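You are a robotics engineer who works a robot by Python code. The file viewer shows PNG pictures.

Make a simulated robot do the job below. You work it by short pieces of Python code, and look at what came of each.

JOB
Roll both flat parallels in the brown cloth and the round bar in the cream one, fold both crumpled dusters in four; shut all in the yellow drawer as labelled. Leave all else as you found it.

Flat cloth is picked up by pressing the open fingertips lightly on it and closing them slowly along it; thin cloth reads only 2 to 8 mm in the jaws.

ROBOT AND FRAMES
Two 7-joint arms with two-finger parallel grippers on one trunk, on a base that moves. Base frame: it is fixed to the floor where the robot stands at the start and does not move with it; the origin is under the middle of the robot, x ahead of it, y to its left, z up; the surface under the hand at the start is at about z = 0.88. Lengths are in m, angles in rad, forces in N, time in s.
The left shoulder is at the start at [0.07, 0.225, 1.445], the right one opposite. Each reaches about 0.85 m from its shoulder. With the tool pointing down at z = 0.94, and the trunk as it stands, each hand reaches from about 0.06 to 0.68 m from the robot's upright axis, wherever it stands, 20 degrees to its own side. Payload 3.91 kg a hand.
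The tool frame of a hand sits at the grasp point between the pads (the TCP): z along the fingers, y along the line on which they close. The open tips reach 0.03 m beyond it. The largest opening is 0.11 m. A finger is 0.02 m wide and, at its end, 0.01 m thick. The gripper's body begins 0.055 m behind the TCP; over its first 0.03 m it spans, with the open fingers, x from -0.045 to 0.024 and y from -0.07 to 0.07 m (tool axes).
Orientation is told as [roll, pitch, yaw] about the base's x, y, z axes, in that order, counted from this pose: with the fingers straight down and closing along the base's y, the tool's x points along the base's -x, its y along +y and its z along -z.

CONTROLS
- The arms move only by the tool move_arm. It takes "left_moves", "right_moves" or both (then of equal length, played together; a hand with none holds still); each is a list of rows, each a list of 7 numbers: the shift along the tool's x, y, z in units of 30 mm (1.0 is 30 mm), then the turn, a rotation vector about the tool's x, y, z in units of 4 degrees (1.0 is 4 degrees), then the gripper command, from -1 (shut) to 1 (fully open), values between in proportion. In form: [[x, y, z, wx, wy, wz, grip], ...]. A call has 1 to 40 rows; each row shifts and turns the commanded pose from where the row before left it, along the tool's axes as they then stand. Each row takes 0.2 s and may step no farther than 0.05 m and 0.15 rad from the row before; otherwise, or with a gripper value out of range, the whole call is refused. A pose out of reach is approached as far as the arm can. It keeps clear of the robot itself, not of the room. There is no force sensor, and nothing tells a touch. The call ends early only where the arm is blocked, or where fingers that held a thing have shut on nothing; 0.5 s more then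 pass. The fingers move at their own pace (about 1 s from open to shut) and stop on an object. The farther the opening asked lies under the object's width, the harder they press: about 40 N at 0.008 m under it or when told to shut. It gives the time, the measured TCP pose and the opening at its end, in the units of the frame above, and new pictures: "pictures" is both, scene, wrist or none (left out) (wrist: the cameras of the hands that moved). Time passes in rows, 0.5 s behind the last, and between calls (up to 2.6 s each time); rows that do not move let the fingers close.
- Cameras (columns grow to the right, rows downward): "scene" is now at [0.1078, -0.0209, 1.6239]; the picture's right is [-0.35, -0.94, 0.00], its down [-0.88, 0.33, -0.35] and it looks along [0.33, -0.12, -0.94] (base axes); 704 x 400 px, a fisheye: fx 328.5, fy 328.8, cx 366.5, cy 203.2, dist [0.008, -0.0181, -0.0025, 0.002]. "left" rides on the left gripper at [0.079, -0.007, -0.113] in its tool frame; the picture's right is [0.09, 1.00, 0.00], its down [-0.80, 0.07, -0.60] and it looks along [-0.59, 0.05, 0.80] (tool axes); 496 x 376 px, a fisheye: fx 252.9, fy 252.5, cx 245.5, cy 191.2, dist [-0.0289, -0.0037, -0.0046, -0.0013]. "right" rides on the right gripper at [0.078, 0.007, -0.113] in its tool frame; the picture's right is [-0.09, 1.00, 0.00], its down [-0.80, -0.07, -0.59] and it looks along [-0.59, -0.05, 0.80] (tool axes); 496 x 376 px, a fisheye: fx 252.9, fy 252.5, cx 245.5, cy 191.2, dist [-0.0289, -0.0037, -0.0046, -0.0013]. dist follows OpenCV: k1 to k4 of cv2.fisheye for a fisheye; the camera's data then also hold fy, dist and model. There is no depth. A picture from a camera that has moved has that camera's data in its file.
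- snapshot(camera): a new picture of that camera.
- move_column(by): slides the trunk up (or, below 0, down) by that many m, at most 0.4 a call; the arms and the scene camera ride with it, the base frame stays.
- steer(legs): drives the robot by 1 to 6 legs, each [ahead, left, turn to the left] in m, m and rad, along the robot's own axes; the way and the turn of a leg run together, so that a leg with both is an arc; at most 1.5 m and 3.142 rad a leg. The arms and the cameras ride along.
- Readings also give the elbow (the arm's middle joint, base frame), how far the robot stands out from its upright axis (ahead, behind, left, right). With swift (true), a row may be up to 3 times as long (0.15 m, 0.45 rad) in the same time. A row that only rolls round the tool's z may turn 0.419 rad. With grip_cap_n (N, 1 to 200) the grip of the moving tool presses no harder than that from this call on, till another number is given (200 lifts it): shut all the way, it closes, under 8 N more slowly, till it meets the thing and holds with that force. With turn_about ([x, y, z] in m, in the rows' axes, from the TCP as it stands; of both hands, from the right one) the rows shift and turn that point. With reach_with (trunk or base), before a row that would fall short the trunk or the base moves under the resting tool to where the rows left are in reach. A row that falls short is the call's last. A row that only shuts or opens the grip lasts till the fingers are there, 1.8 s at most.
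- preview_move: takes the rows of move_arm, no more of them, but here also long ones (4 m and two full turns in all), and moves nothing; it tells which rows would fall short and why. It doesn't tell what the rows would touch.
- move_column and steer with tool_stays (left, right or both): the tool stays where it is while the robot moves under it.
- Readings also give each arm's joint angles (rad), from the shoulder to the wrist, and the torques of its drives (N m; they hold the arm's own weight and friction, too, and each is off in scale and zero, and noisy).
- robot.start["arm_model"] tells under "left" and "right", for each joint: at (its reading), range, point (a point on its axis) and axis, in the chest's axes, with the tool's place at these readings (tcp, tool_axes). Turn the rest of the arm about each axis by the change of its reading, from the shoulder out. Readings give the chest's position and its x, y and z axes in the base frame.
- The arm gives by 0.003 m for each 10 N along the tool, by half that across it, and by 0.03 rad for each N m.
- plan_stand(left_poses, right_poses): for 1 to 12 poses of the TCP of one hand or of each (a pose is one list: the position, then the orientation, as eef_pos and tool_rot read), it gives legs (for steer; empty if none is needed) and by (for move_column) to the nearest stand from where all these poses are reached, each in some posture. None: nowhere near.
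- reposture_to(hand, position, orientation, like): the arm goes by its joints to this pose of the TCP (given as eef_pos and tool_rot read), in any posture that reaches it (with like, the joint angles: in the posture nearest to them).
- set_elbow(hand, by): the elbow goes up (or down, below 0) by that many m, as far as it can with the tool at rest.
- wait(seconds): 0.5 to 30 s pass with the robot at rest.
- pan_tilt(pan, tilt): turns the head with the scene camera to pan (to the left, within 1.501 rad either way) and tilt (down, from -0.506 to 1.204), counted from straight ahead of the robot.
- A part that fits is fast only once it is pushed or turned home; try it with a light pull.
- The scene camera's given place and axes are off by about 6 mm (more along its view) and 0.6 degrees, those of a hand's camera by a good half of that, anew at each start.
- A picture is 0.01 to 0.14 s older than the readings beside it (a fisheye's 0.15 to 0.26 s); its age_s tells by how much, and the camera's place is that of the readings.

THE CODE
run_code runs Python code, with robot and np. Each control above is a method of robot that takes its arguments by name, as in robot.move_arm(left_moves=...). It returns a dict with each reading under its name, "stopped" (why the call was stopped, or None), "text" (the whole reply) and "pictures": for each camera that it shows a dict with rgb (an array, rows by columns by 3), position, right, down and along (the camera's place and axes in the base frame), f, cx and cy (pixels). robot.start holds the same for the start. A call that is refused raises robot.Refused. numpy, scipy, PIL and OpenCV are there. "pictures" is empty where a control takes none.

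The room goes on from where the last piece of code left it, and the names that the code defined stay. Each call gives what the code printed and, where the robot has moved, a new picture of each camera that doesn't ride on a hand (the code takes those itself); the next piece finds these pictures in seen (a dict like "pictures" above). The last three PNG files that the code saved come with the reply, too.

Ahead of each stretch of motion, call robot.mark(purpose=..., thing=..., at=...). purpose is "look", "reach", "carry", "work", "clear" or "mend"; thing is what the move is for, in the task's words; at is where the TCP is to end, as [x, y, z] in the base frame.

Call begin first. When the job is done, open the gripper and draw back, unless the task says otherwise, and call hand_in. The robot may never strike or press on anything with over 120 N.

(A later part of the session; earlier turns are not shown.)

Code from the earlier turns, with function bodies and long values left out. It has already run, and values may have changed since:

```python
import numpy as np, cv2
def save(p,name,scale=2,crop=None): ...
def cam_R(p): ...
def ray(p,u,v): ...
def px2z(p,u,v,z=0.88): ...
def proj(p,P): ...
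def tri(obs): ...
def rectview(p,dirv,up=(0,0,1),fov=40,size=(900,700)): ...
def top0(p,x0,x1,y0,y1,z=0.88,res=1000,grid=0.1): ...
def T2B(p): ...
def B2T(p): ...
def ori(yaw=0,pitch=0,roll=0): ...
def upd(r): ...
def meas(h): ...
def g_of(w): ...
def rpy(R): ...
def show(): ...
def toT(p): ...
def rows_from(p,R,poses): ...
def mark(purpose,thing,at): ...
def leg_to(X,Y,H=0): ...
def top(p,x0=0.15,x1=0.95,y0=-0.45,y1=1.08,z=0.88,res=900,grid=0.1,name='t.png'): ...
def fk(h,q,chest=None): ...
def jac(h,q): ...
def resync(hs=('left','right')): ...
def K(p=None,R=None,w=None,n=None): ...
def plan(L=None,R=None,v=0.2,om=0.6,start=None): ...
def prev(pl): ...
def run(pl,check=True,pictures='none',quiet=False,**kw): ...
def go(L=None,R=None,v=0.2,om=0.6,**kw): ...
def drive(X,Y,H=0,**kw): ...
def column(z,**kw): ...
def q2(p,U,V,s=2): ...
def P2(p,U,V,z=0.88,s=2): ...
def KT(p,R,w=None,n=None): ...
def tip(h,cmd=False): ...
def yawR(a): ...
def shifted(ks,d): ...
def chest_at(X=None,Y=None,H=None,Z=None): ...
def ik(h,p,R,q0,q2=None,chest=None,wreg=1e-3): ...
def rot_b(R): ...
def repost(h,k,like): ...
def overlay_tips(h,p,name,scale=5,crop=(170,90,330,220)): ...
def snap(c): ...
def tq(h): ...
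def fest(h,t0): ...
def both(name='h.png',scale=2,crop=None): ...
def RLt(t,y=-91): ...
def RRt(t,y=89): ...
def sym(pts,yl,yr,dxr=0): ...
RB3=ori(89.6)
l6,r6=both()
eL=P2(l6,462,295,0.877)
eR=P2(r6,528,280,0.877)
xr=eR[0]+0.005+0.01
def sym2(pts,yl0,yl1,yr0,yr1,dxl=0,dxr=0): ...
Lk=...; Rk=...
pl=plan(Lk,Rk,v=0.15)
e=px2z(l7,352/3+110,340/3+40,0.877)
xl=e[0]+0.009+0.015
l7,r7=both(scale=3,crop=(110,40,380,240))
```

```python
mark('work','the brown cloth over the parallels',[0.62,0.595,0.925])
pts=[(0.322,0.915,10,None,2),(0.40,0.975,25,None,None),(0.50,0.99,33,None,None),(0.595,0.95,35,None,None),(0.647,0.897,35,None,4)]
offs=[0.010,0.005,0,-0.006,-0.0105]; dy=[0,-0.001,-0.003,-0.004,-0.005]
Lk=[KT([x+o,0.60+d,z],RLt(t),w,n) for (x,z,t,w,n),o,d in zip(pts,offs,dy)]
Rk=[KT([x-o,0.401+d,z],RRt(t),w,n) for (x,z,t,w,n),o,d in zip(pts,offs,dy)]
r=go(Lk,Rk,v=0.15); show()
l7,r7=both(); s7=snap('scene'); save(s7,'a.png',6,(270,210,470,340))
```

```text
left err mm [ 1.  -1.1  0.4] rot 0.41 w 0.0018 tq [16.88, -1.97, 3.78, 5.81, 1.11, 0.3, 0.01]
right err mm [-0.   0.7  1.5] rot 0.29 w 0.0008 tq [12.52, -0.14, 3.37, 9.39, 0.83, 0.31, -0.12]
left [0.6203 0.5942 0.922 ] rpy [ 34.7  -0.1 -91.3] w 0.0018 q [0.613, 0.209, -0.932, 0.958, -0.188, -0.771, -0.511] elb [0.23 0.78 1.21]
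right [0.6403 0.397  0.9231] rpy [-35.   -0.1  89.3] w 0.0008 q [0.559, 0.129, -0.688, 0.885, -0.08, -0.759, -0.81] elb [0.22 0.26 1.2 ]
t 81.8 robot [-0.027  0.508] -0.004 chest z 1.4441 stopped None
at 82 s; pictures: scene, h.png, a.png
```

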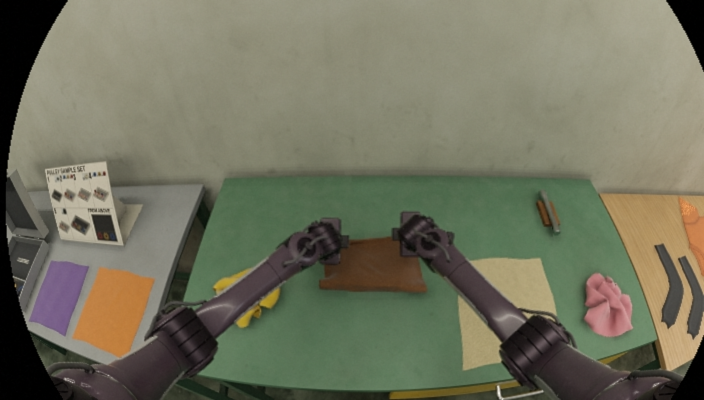

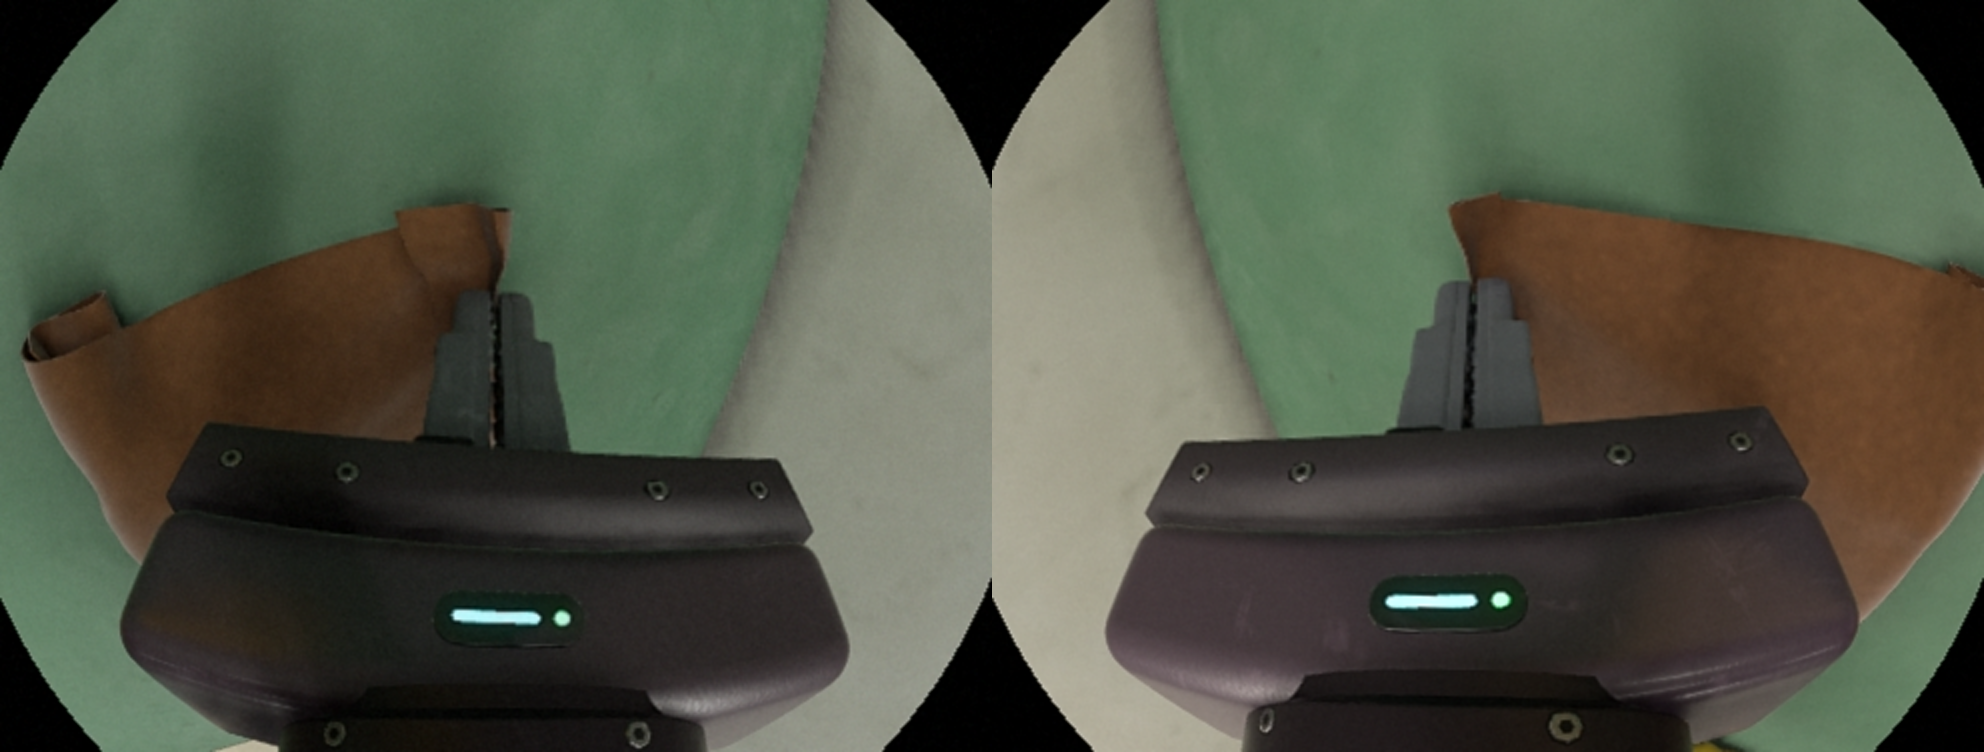

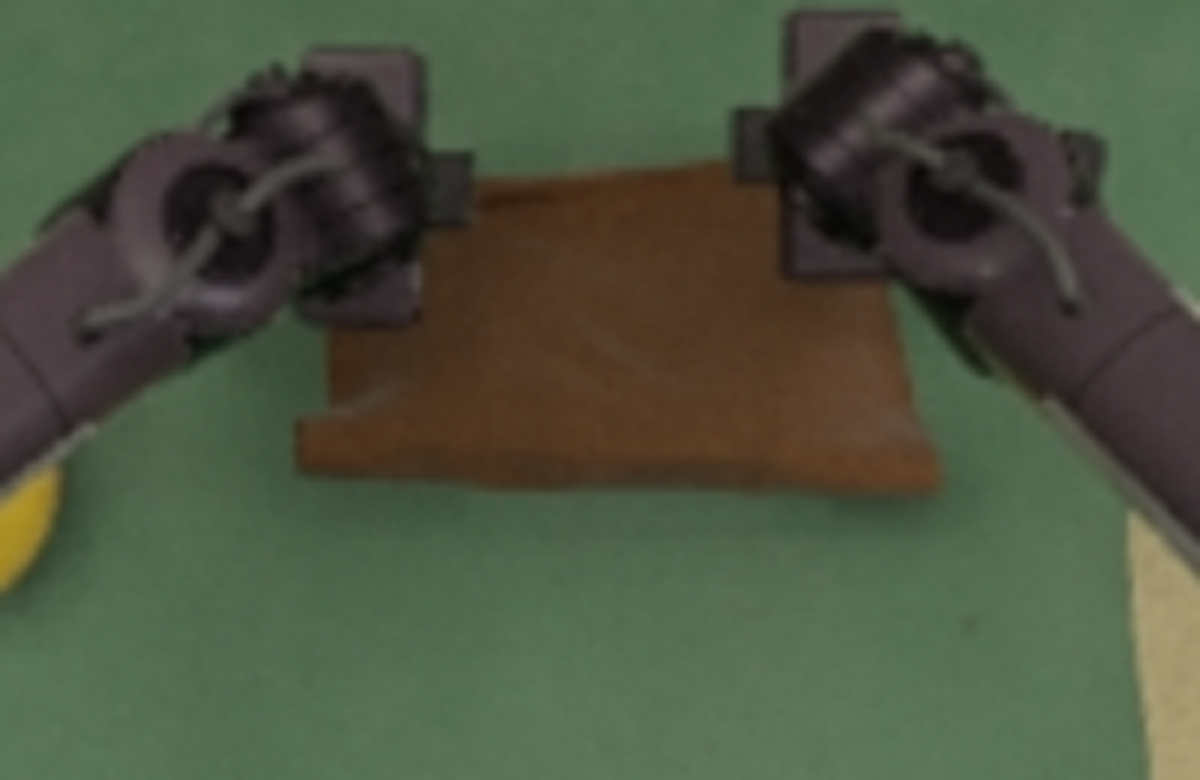

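```python
print([np.round(px2z(s7,u/6+270,v/6+210,z),3) for u,v,z in[(620,490,0.877),(620,458,0.903),(300,472,0.88),(940,492,0.88)]])
Lk=[KT([0.643,0.595,0.894],RLt(35),n=2),K(w=0.03,n=1),KT([0.645,0.60,0.925],RLt(33),n=2),KT([0.55,0.66,0.95],RLt(22),n=4),KT([0.50,0.68,0.95],RLt(15),n=3)]
Rk=[KT([0.663,0.396,0.894],RRt(35),n=2),K(w=0.03,n=1),KT([0.66,0.40,0.925],RRt(33),n=2),KT([0.55,0.46,0.935],RRt(12,89.6),0.055,n=4),KT([0.506,0.482,0.925],RRt(0,89.6),n=3)]
mark('reach','the bundle of parallels',[0.505,0.482,0.914])
r=go(Lk,Rk); show()
l7,r7=both(); s7=snap('scene')
```

```text
[array([0.485, 0.49 , 0.877]), array([0.487, 0.491, 0.903]), array([0.491, 0.628, 0.88 ]), array([0.479, 0.352, 0.88 ])]
left err mm [ 1.5 -0.4  0.9] rot 0.44 w 0.0296 tq [12.9, 0.49, 2.04, 7.06, 0.35, 0.1, 0.04]
right err mm [ 0.7 -0.1  1.5] rot 0.34 w 0.0551 tq [11.0, -4.97, 0.57, 10.66, -0.02, 0.0, -0.16]
left [0.4938 0.6798 0.9799] rpy [ 15.   -0.3 -91.3] w 0.0296 q [0.258, 0.272, -0.258, 1.501, -1.07, -1.262, -0.271] elb [0.14 0.81 1.17]
right [0.5067 0.4819 0.9565] rpy [-0.3  0.2 89.7] w 0.0551 q [0.419, -0.127, -0.337, 1.101, -0.447, -1.525, -0.761] elb [0.18 0.33 1.18]
t 85.6 robot [-0.027  0.508] -0.004 chest z 1.4442 stopped None
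at 86 s; pictures: scene, h.png
```

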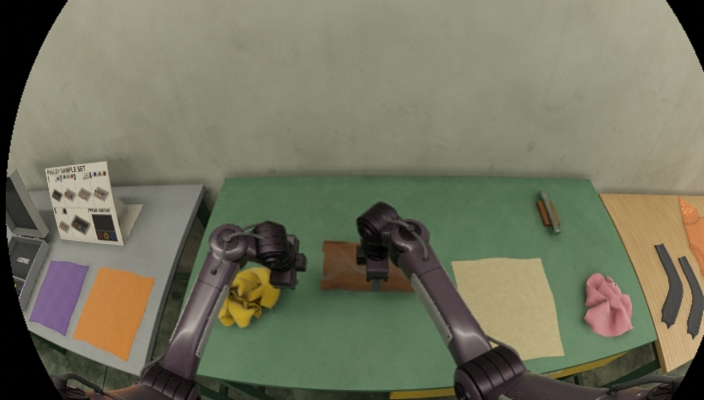

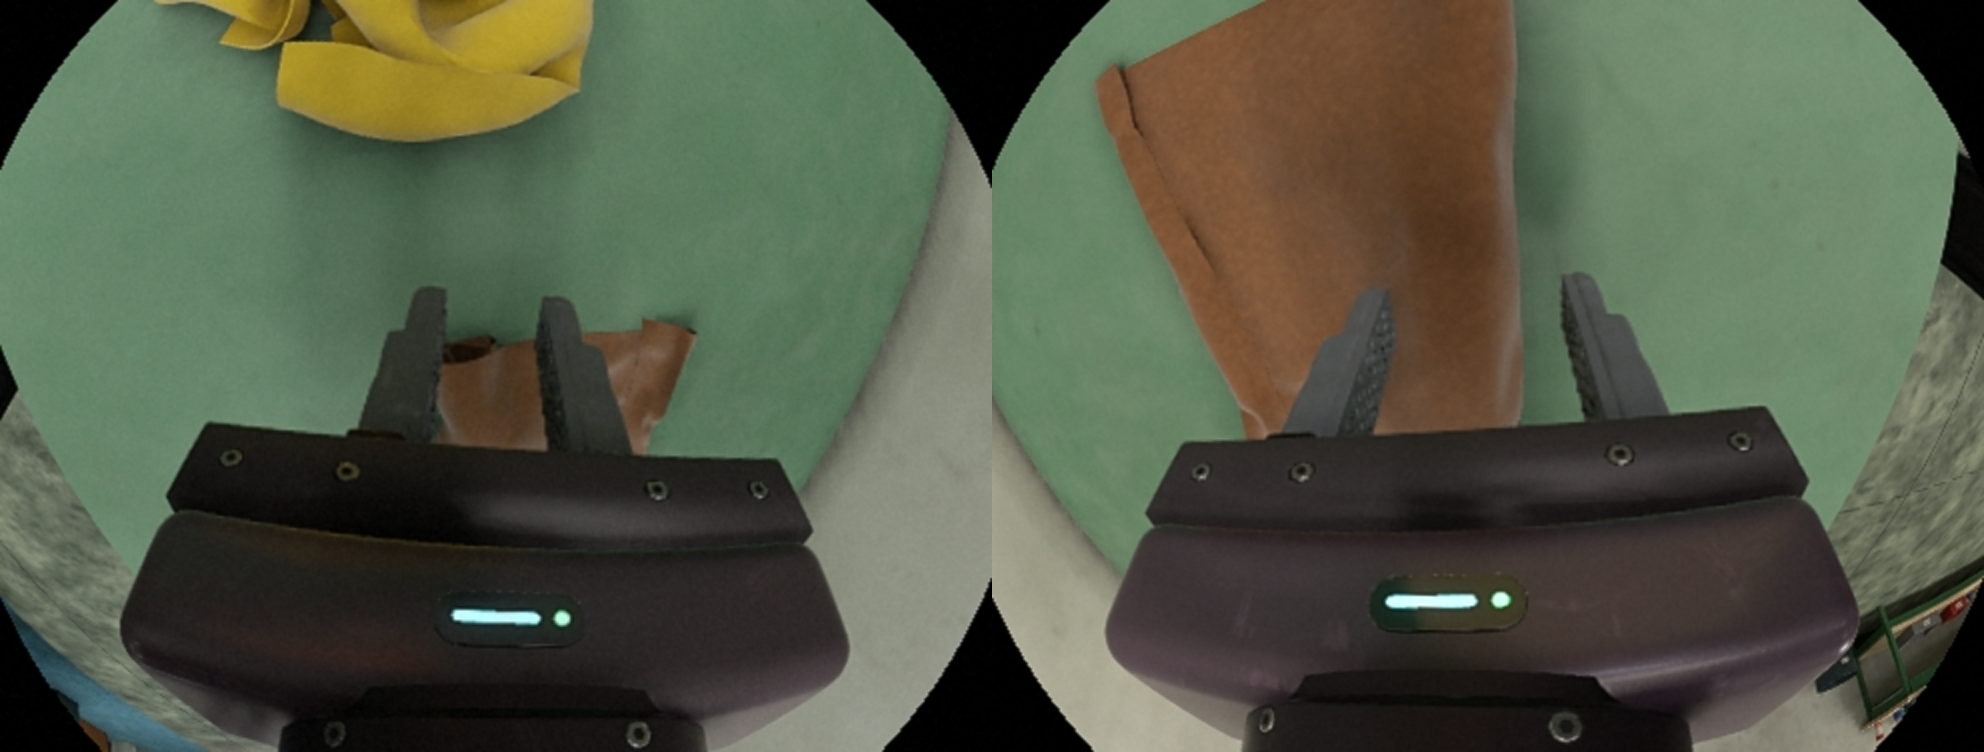

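```python
print(P2(r7,528,290,0.895))
Rg=RRt(0,89.6)
r=go(None,[KT([0.507,0.482,0.8835],Rg,n=3),K(w=0.035,n=2),K(w=0.0,n=1)],grip_cap_n=28); show()
Rk=[KT([0.50,0.478,0.91],RRt(3,89.6),n=2),KT([0.44,0.47,0.99],RRt(22,89.6)),KT([0.385,0.47,1.045],RRt(32,89.6),n=4)]
pl=plan(None,Rk,v=0.15); print(prev(pl))
l7,r7=both()
```

```text
[0.4912 0.493  0.895 ]
right err mm [0.9 0.2 1.9] rot 0.37 w 0.0273 tq [10.21, -4.65, 0.23, 9.56, -0.12, -0.23, -0.08]
left [0.4936 0.6793 0.98  ] rpy [ 15.   -0.3 -91.3] w 0.0296 q [0.257, 0.271, -0.258, 1.503, -1.072, -1.264, -0.269] elb [0.14 0.81 1.17]
right [0.5079 0.4822 0.9154] rpy [-0.3 -0.2 89.6] w 0.0273 q [0.456, -0.112, -0.387, 0.949, -0.41, -1.388, -0.764] elb [0.19 0.33 1.19]
t 88.0 robot [-0.027  0.508] -0.004 chest z 1.4441 stopped None
every row is in reach
at 88 s; pictures: scene, h.png
```

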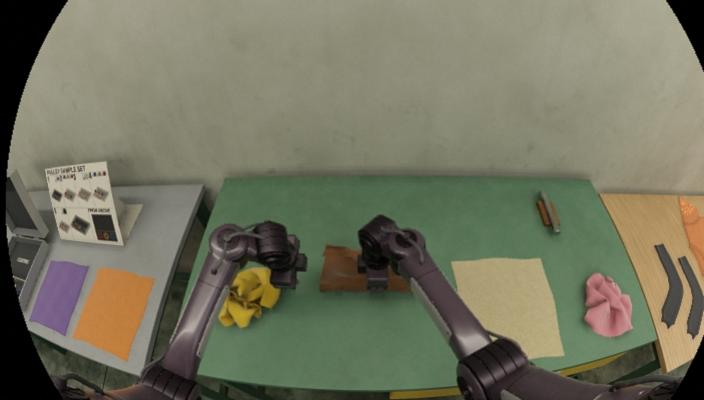

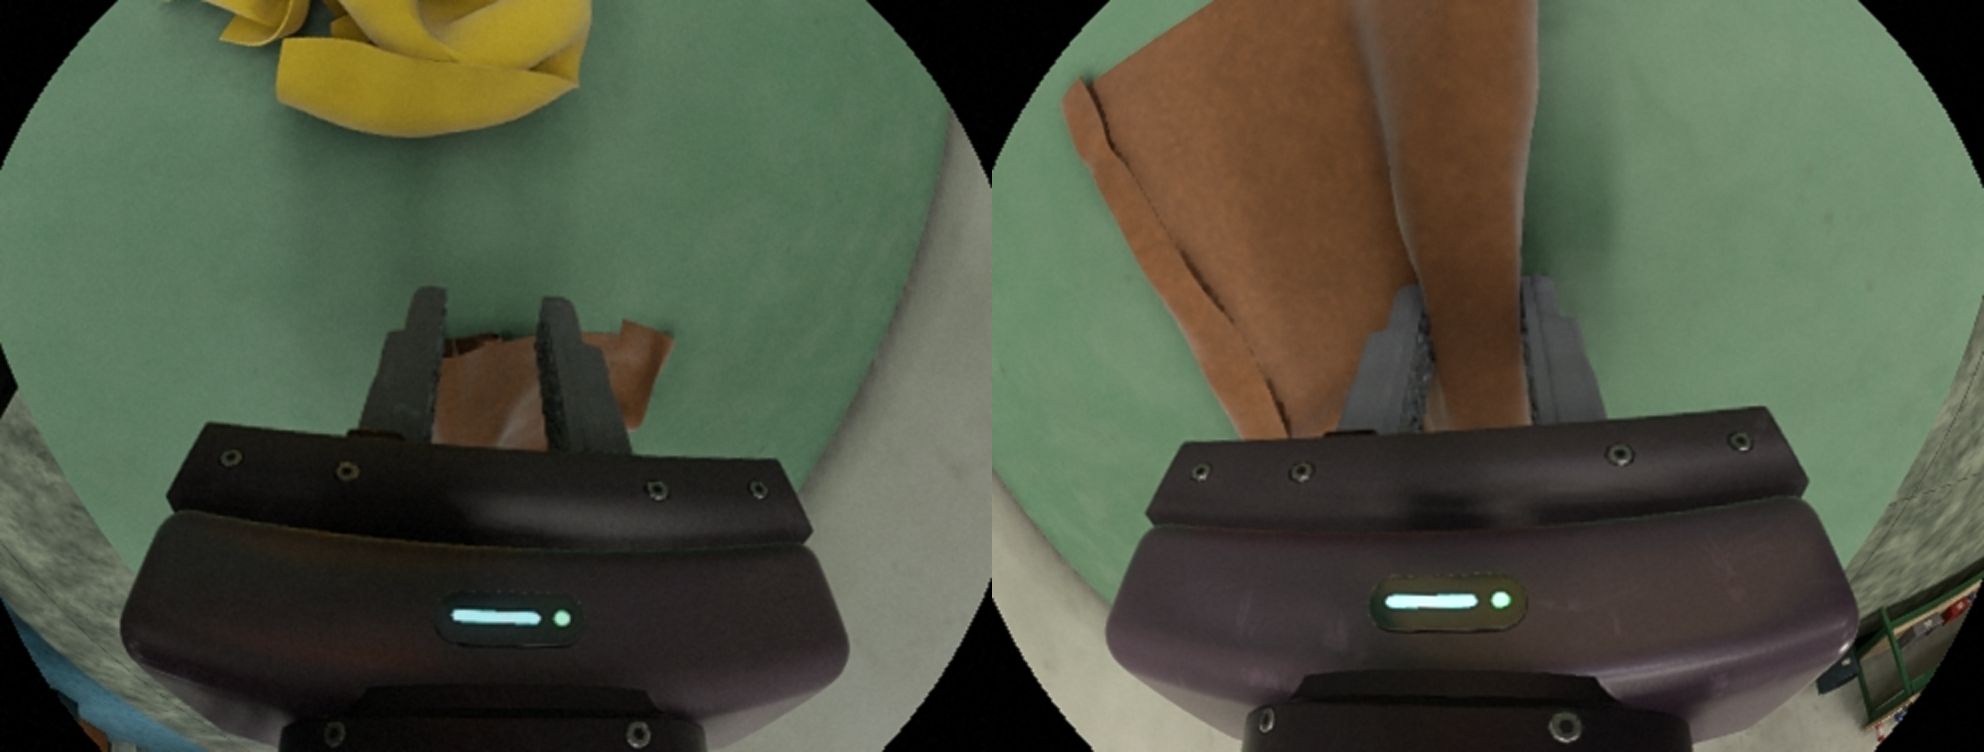

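```python
mark('work','the bundle of parallels, to turn the tail under',[0.545,0.48,0.914])
r=run(pl); show()
l7,r7=both(); s7=snap('scene')
```

```text
right err mm [ 0.1 -0.4  3.9] rot 0.24 w 0.0268 tq [7.14, -1.35, 5.89, 10.92, 0.6, 0.18, -0.18]
left [0.4933 0.6786 0.9802] rpy [ 15.   -0.3 -91.3] w 0.0296 q [0.258, 0.271, -0.258, 1.499, -1.07, -1.262, -0.271] elb [0.14 0.81 1.17]
right [0.3692 0.4697 1.0743] rpy [-31.8   0.1  89.6] w 0.0268 q [0.265, 0.541, -1.023, 2.138, -0.241, -1.532, -0.218] elb [0.12 0.14 1.19]
t 90.5 robot [-0.027  0.508] -0.004 chest z 1.4442 stopped None
at 92 s; pictures: scene, h.png
```

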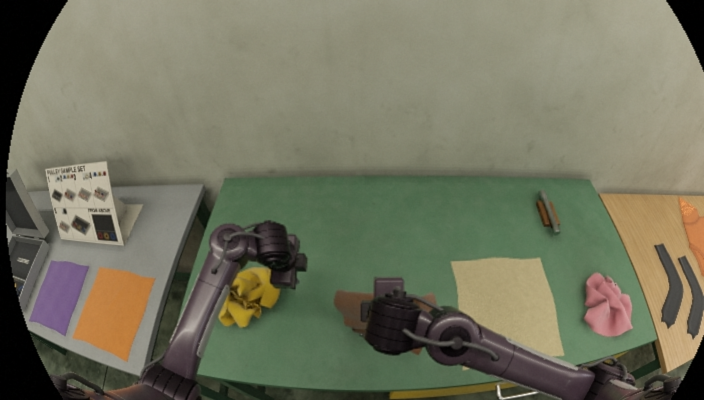

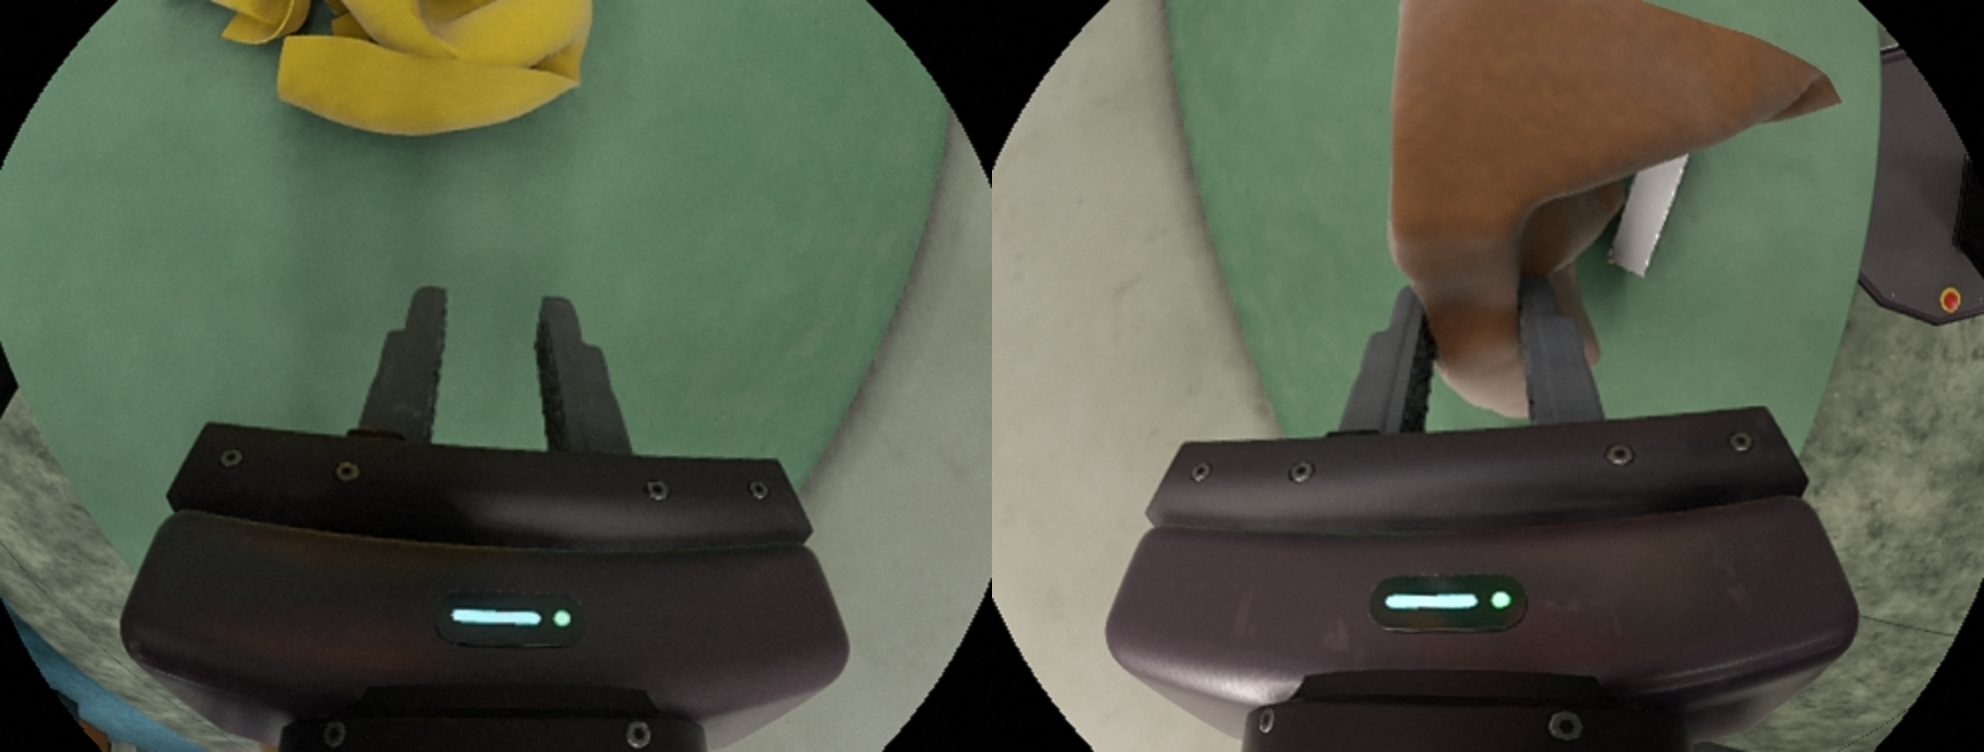

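```python
save(s7,'a.png',6,(290,250,490,390)); save(r7,'b.png',3)
print([P2(r7,u,v,0.887) for u,v in[(620,262),(653,276),(696,155),(645,170)]])
```

```text
[array([0.391 , 0.5197, 0.887 ]), array([0.3692, 0.5249, 0.887 ]), array([0.3472, 0.4458, 0.887 ]), array([0.3766, 0.4587, 0.887 ])]
at 92 s; pictures: a.png, b.png
```

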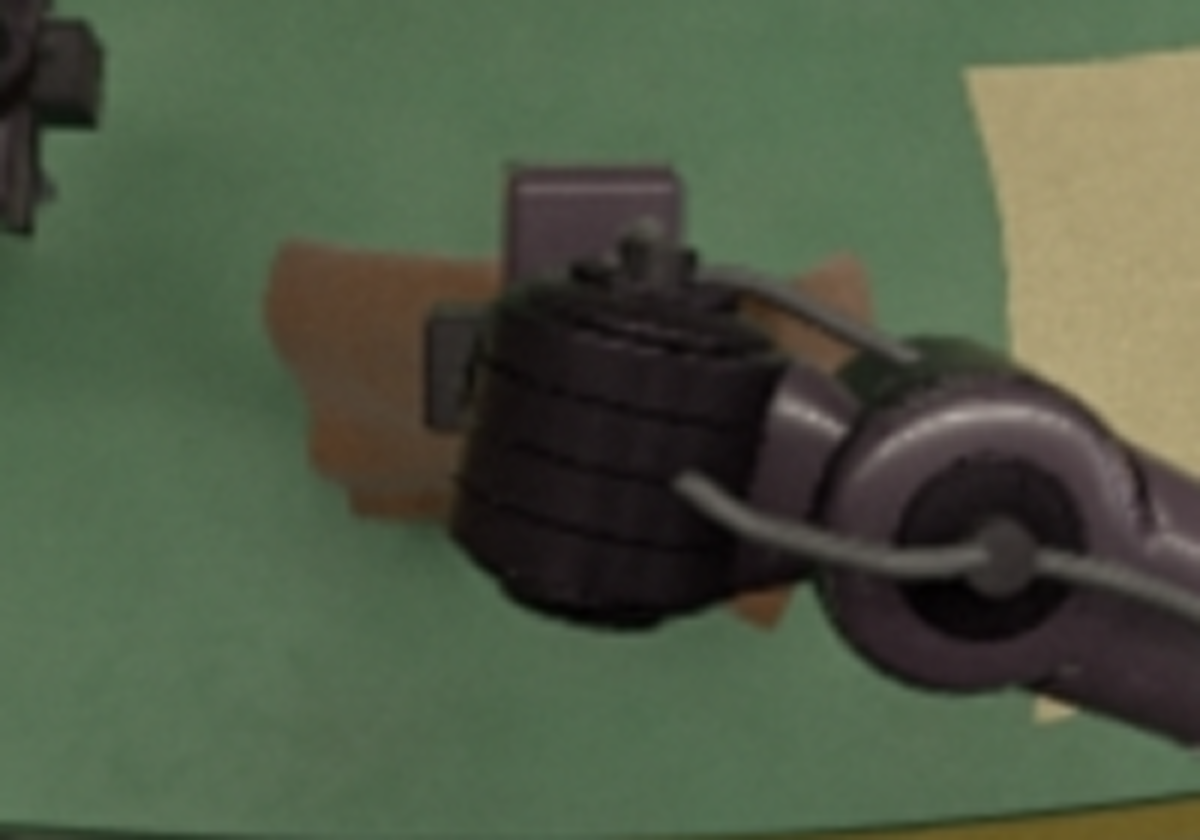

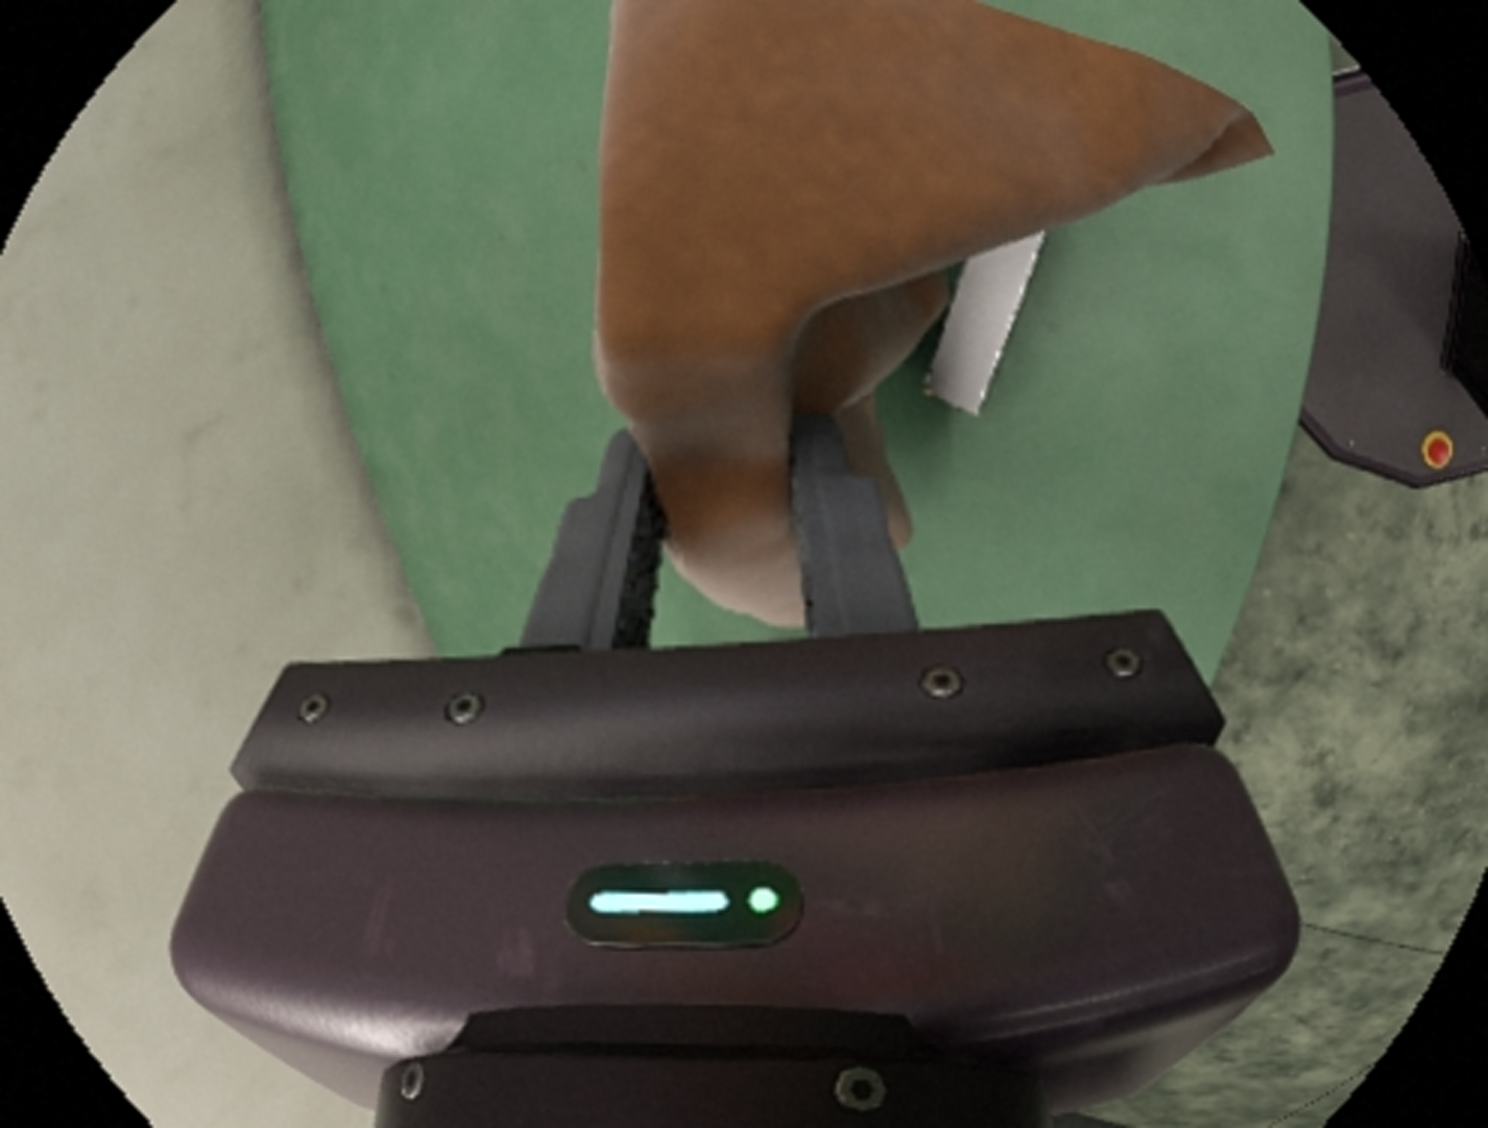

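```python
mark('mend','the brown cloth with the second parallel',[0.575,0.48,0.915])
Rk=[KT([0.47,0.475,0.975],RRt(20,89.6)),KT([0.55,0.478,0.915],RRt(6,89.6)),KT([0.575,0.48,0.897],RRt(0,89.6),n=3)]
r=go(None,Rk,v=0.16); show()
l7,r7=both(); s7=snap('scene'); save(s7,'a.png',6,(290,220,490,360))
```

```text
right err mm [1.2 0.3 1.2] rot 0.07 w 0.0268 tq [15.12, -4.26, 0.54, 10.9, 0.08, -0.03, -0.06]
left [0.4937 0.6796 0.9798] rpy [ 15.   -0.3 -91.3] w 0.0296 q [0.255, 0.271, -0.257, 1.504, -1.073, -1.264, -0.269] elb [0.14 0.81 1.17]
right [0.5762 0.4803 0.9282] rpy [ 0.   0.  89.7] w 0.0268 q [0.792, -0.188, -0.351, 0.456, -0.37, -1.232, -0.836] elb [0.27 0.35 1.25]
t 95.8 robot [-0.027  0.508] -0.004 chest z 1.4441 stopped None
at 96 s; pictures: scene, h.png, a.png
```

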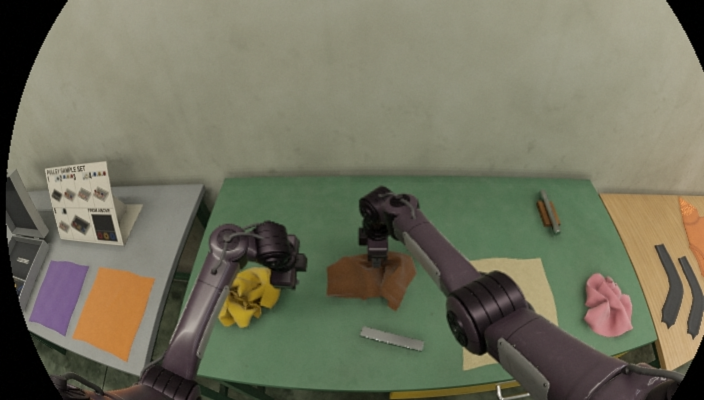

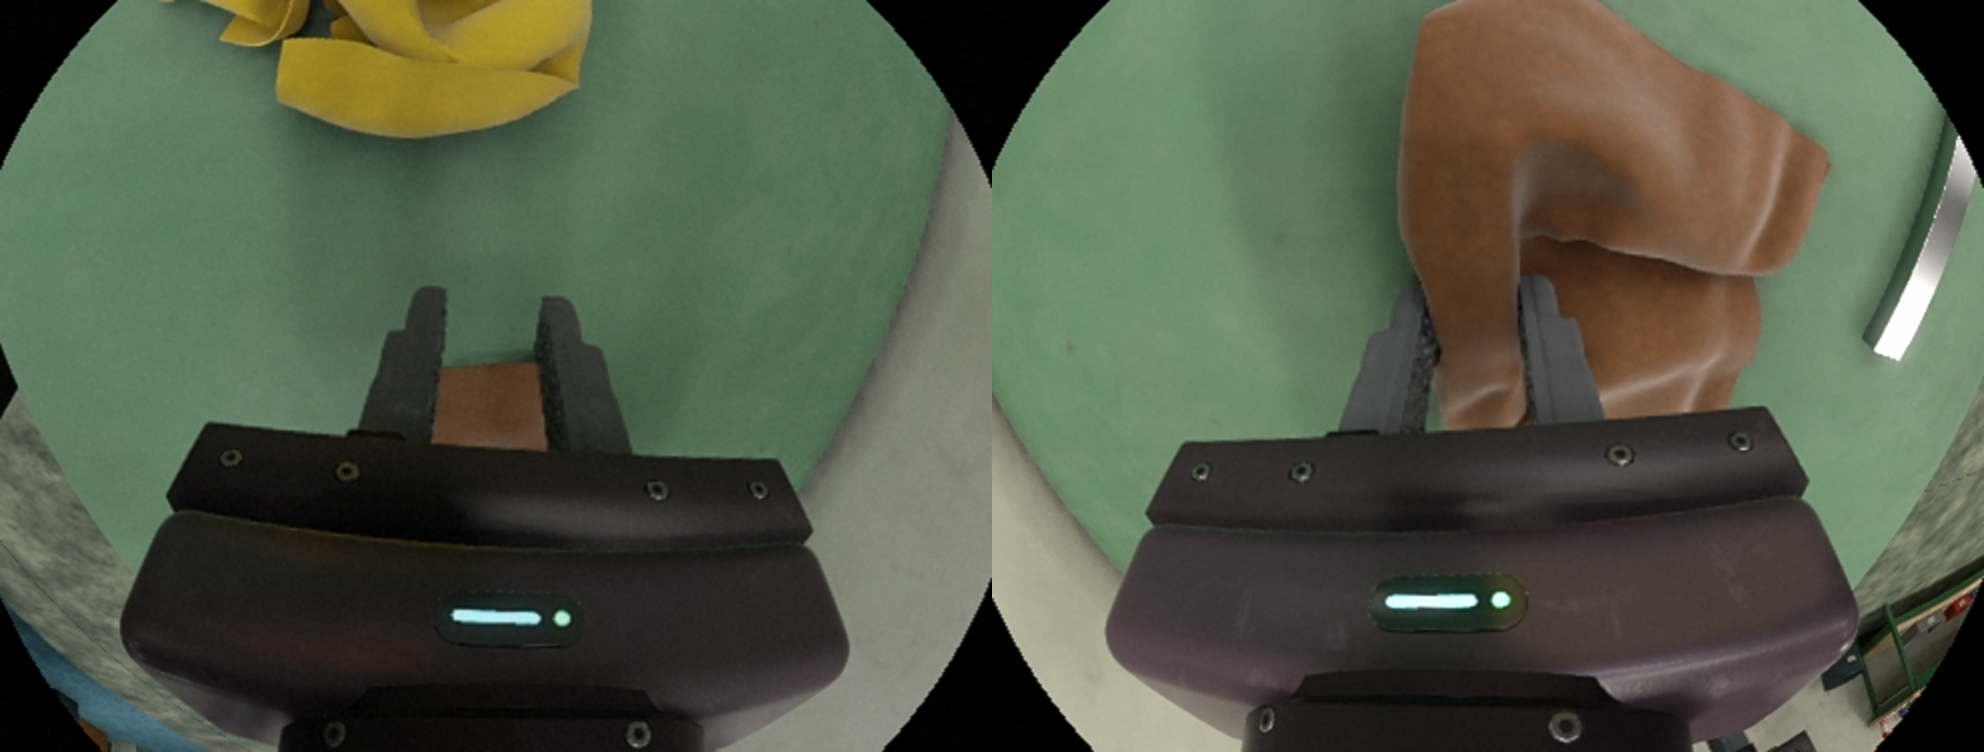

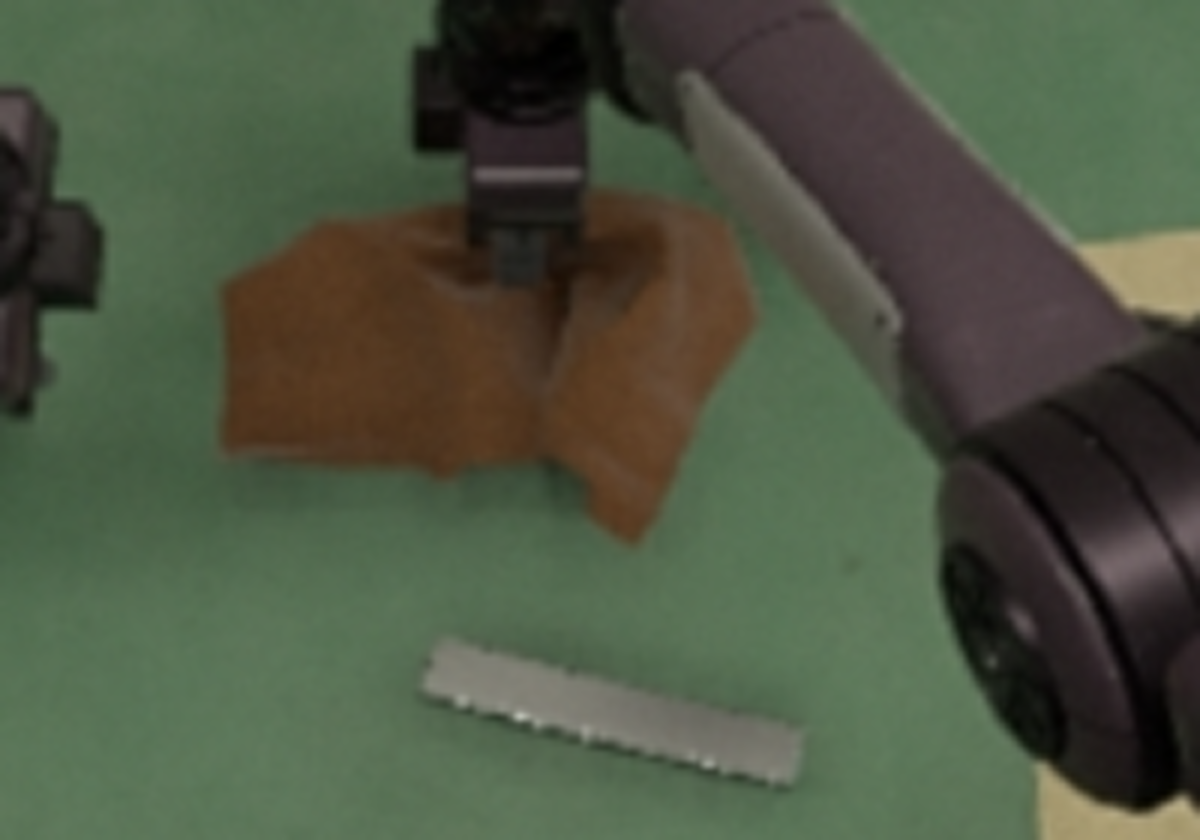

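```python
Rk=[KT([0.575,0.48,0.883],RRt(0,89.6),n=3),K(w=0.05,n=1),KT([0.565,0.47,0.925],RRt(0,89.6),n=2),KT([0.47,0.40,0.95],RRt(10,85),n=4)]
r=go(None,Rk,v=0.16); show()
l7,r7=both(); s7=snap('scene'); save(s7,'a.png',6,(290,220,490,360))
```

```text
right err mm [-0.3 -0.6  1.4] rot 0.04 w 0.0499 tq [8.94, -2.15, 0.99, 10.36, 0.19, 0.13, -0.11]
left [0.4936 0.6789 0.98  ] rpy [ 15.   -0.3 -91.3] w 0.0296 q [0.258, 0.269, -0.257, 1.499, -1.073, -1.265, -0.269] elb [0.14 0.81 1.17]
right [0.4645 0.3999 0.9809] rpy [-10.   0.  85.] w 0.0499 q [0.134, 0.054, -0.26, 1.583, -0.618, -1.524, -0.606] elb [0.1  0.27 1.15]
t 99.5 robot [-0.027  0.508] -0.004 chest z 1.4435 stopped None
at 100 s; pictures: scene, h.png, a.png
```

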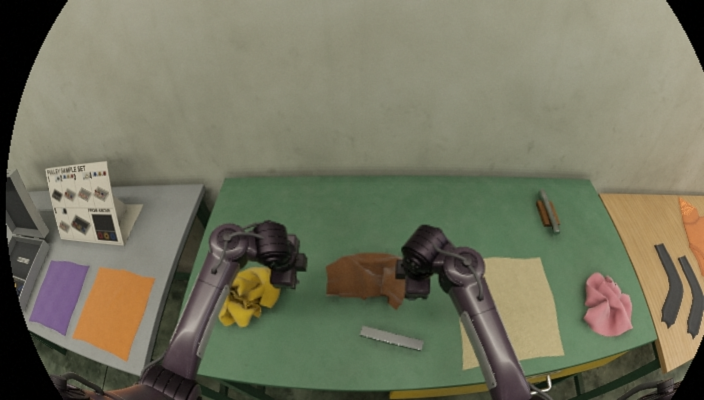

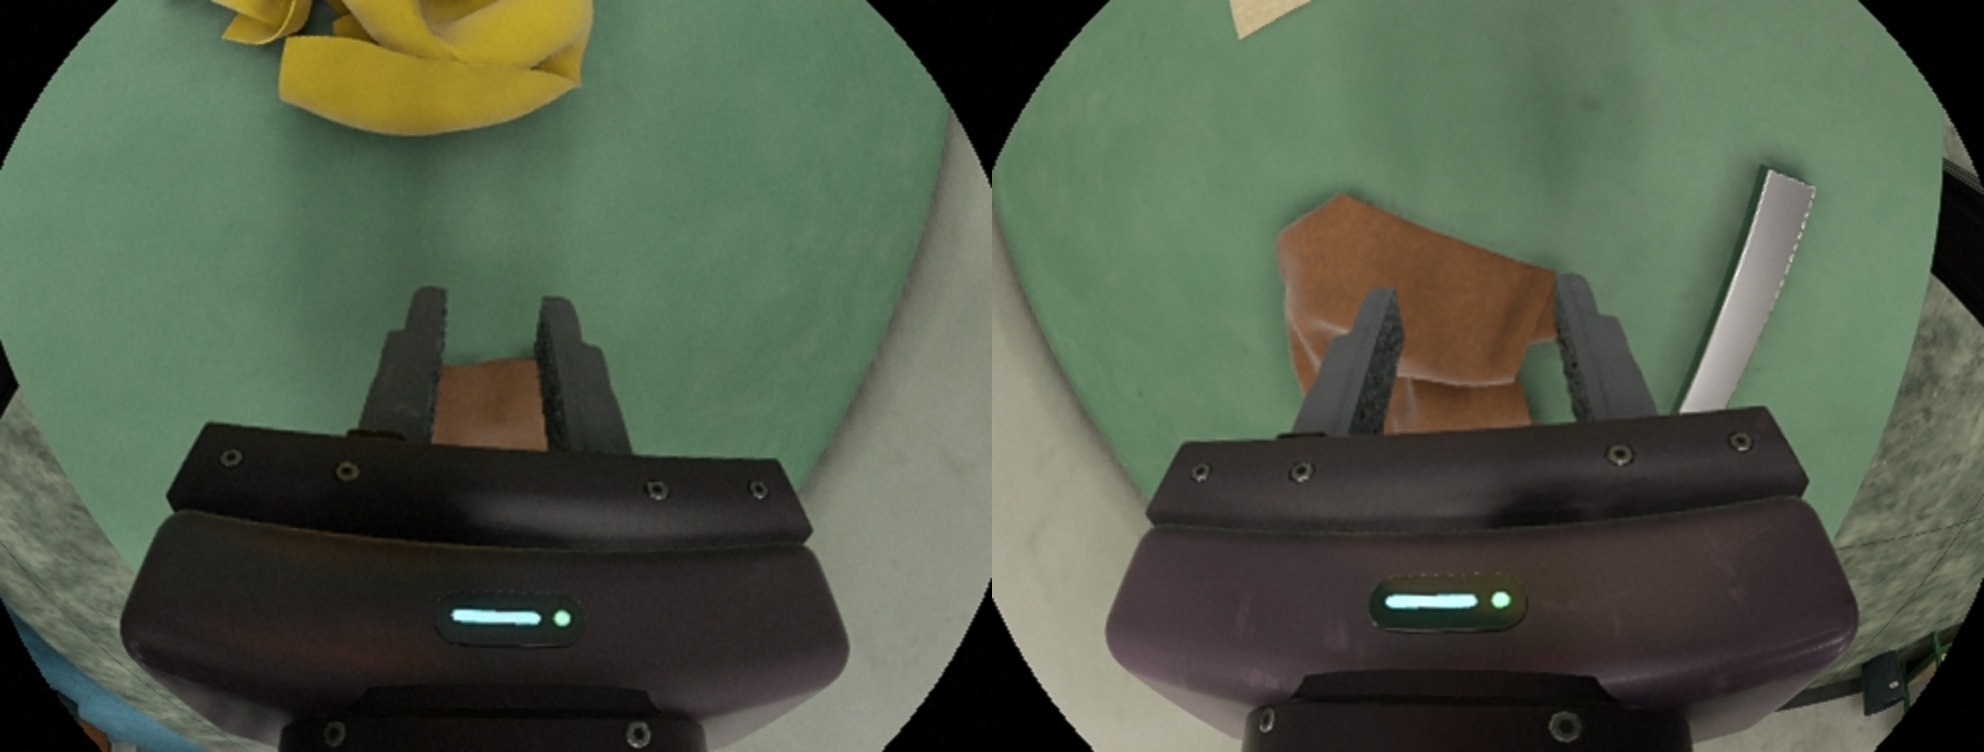

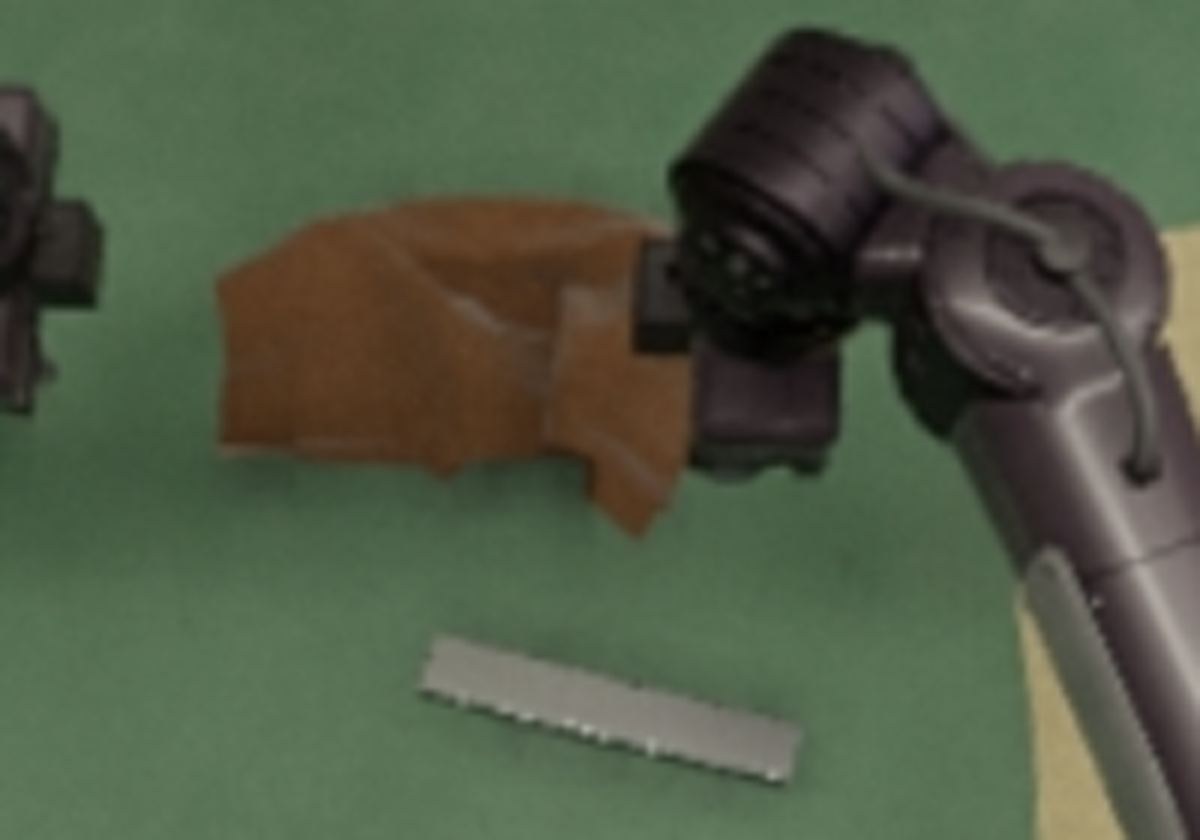

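```python
print([np.round(px2z(s7,u/6+290,v/6+220,0.879),3) for u,v in[(220,450),(218,285),(445,475),(640,538),(590,500),(690,450)]])
print([P2(r7,u,v,0.879) for u,v in[(562,270),(562,340),(535,345),(523,380),(352,195)]],'A',[P2(r7,u,v,0.887) for u,v in[(778,168),(823,187)]])
mark('mend','the upper flap of the brown cloth',[0.49,0.60,0.94])
r=go([KT([0.495,0.605,0.915],RLt(0),0.028)],[KT([0.465,0.415,0.915],RRt(0),0.028)],v=0.13); show()
l7,r7=both(); top(l7,0.4,0.65,0.48,0.68,z=0.879,res=3500,grid=0.025,name='a.png'); top(r7,0.4,0.65,0.33,0.53,z=0.879,res=3500,grid=0.025,name='b.png');
```

```text
[array([0.473, 0.61 , 0.879]), array([0.555, 0.616, 0.879]), array([0.462, 0.514, 0.879]), array([0.431, 0.433, 0.879]), array([0.449, 0.453, 0.879]), array([0.472, 0.41 , 0.879])]
[array([0.45  , 0.4217, 0.879 ]), array([0.4538, 0.4599, 0.879 ]), array([0.4676, 0.462 , 0.879 ]), array([0.4767, 0.4837, 0.879 ]), array([0.5413, 0.372 , 0.879 ])] A [array([0.3516, 0.3739, 0.887 ]), array([0.3286, 0.3813, 0.887 ])]
left err mm [ 1.4 -0.6  1.1] rot 0.4 w 0.0296 tq [14.57, -2.59, 0.38, 7.38, 0.0, 0.03, 0.06]
right err mm [-0.3 -0.8  1.4] rot 0.17 w 0.0273 tq [9.25, -2.71, -0.01, 10.26, 0.06, 0.01, -0.1]
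left [0.4964 0.6044 0.9461] rpy [  0.   -0.2 -91.3] w 0.0296 q [0.457, 0.01, -0.239, 1.072, -1.107, -1.44, -0.279] elb [0.19 0.73 1.18]
right [0.4647 0.4142 0.9464] rpy [-0.1  0.1 89. ] w 0.0273 q [0.229, -0.045, -0.195, 1.344, -0.653, -1.573, -0.702] elb [0.13 0.3  1.16]
t 101.6 robot [-0.027  0.508] -0.004 chest z 1.4435 stopped None
at 102 s; pictures: scene, h.png, a.png, b.png
```

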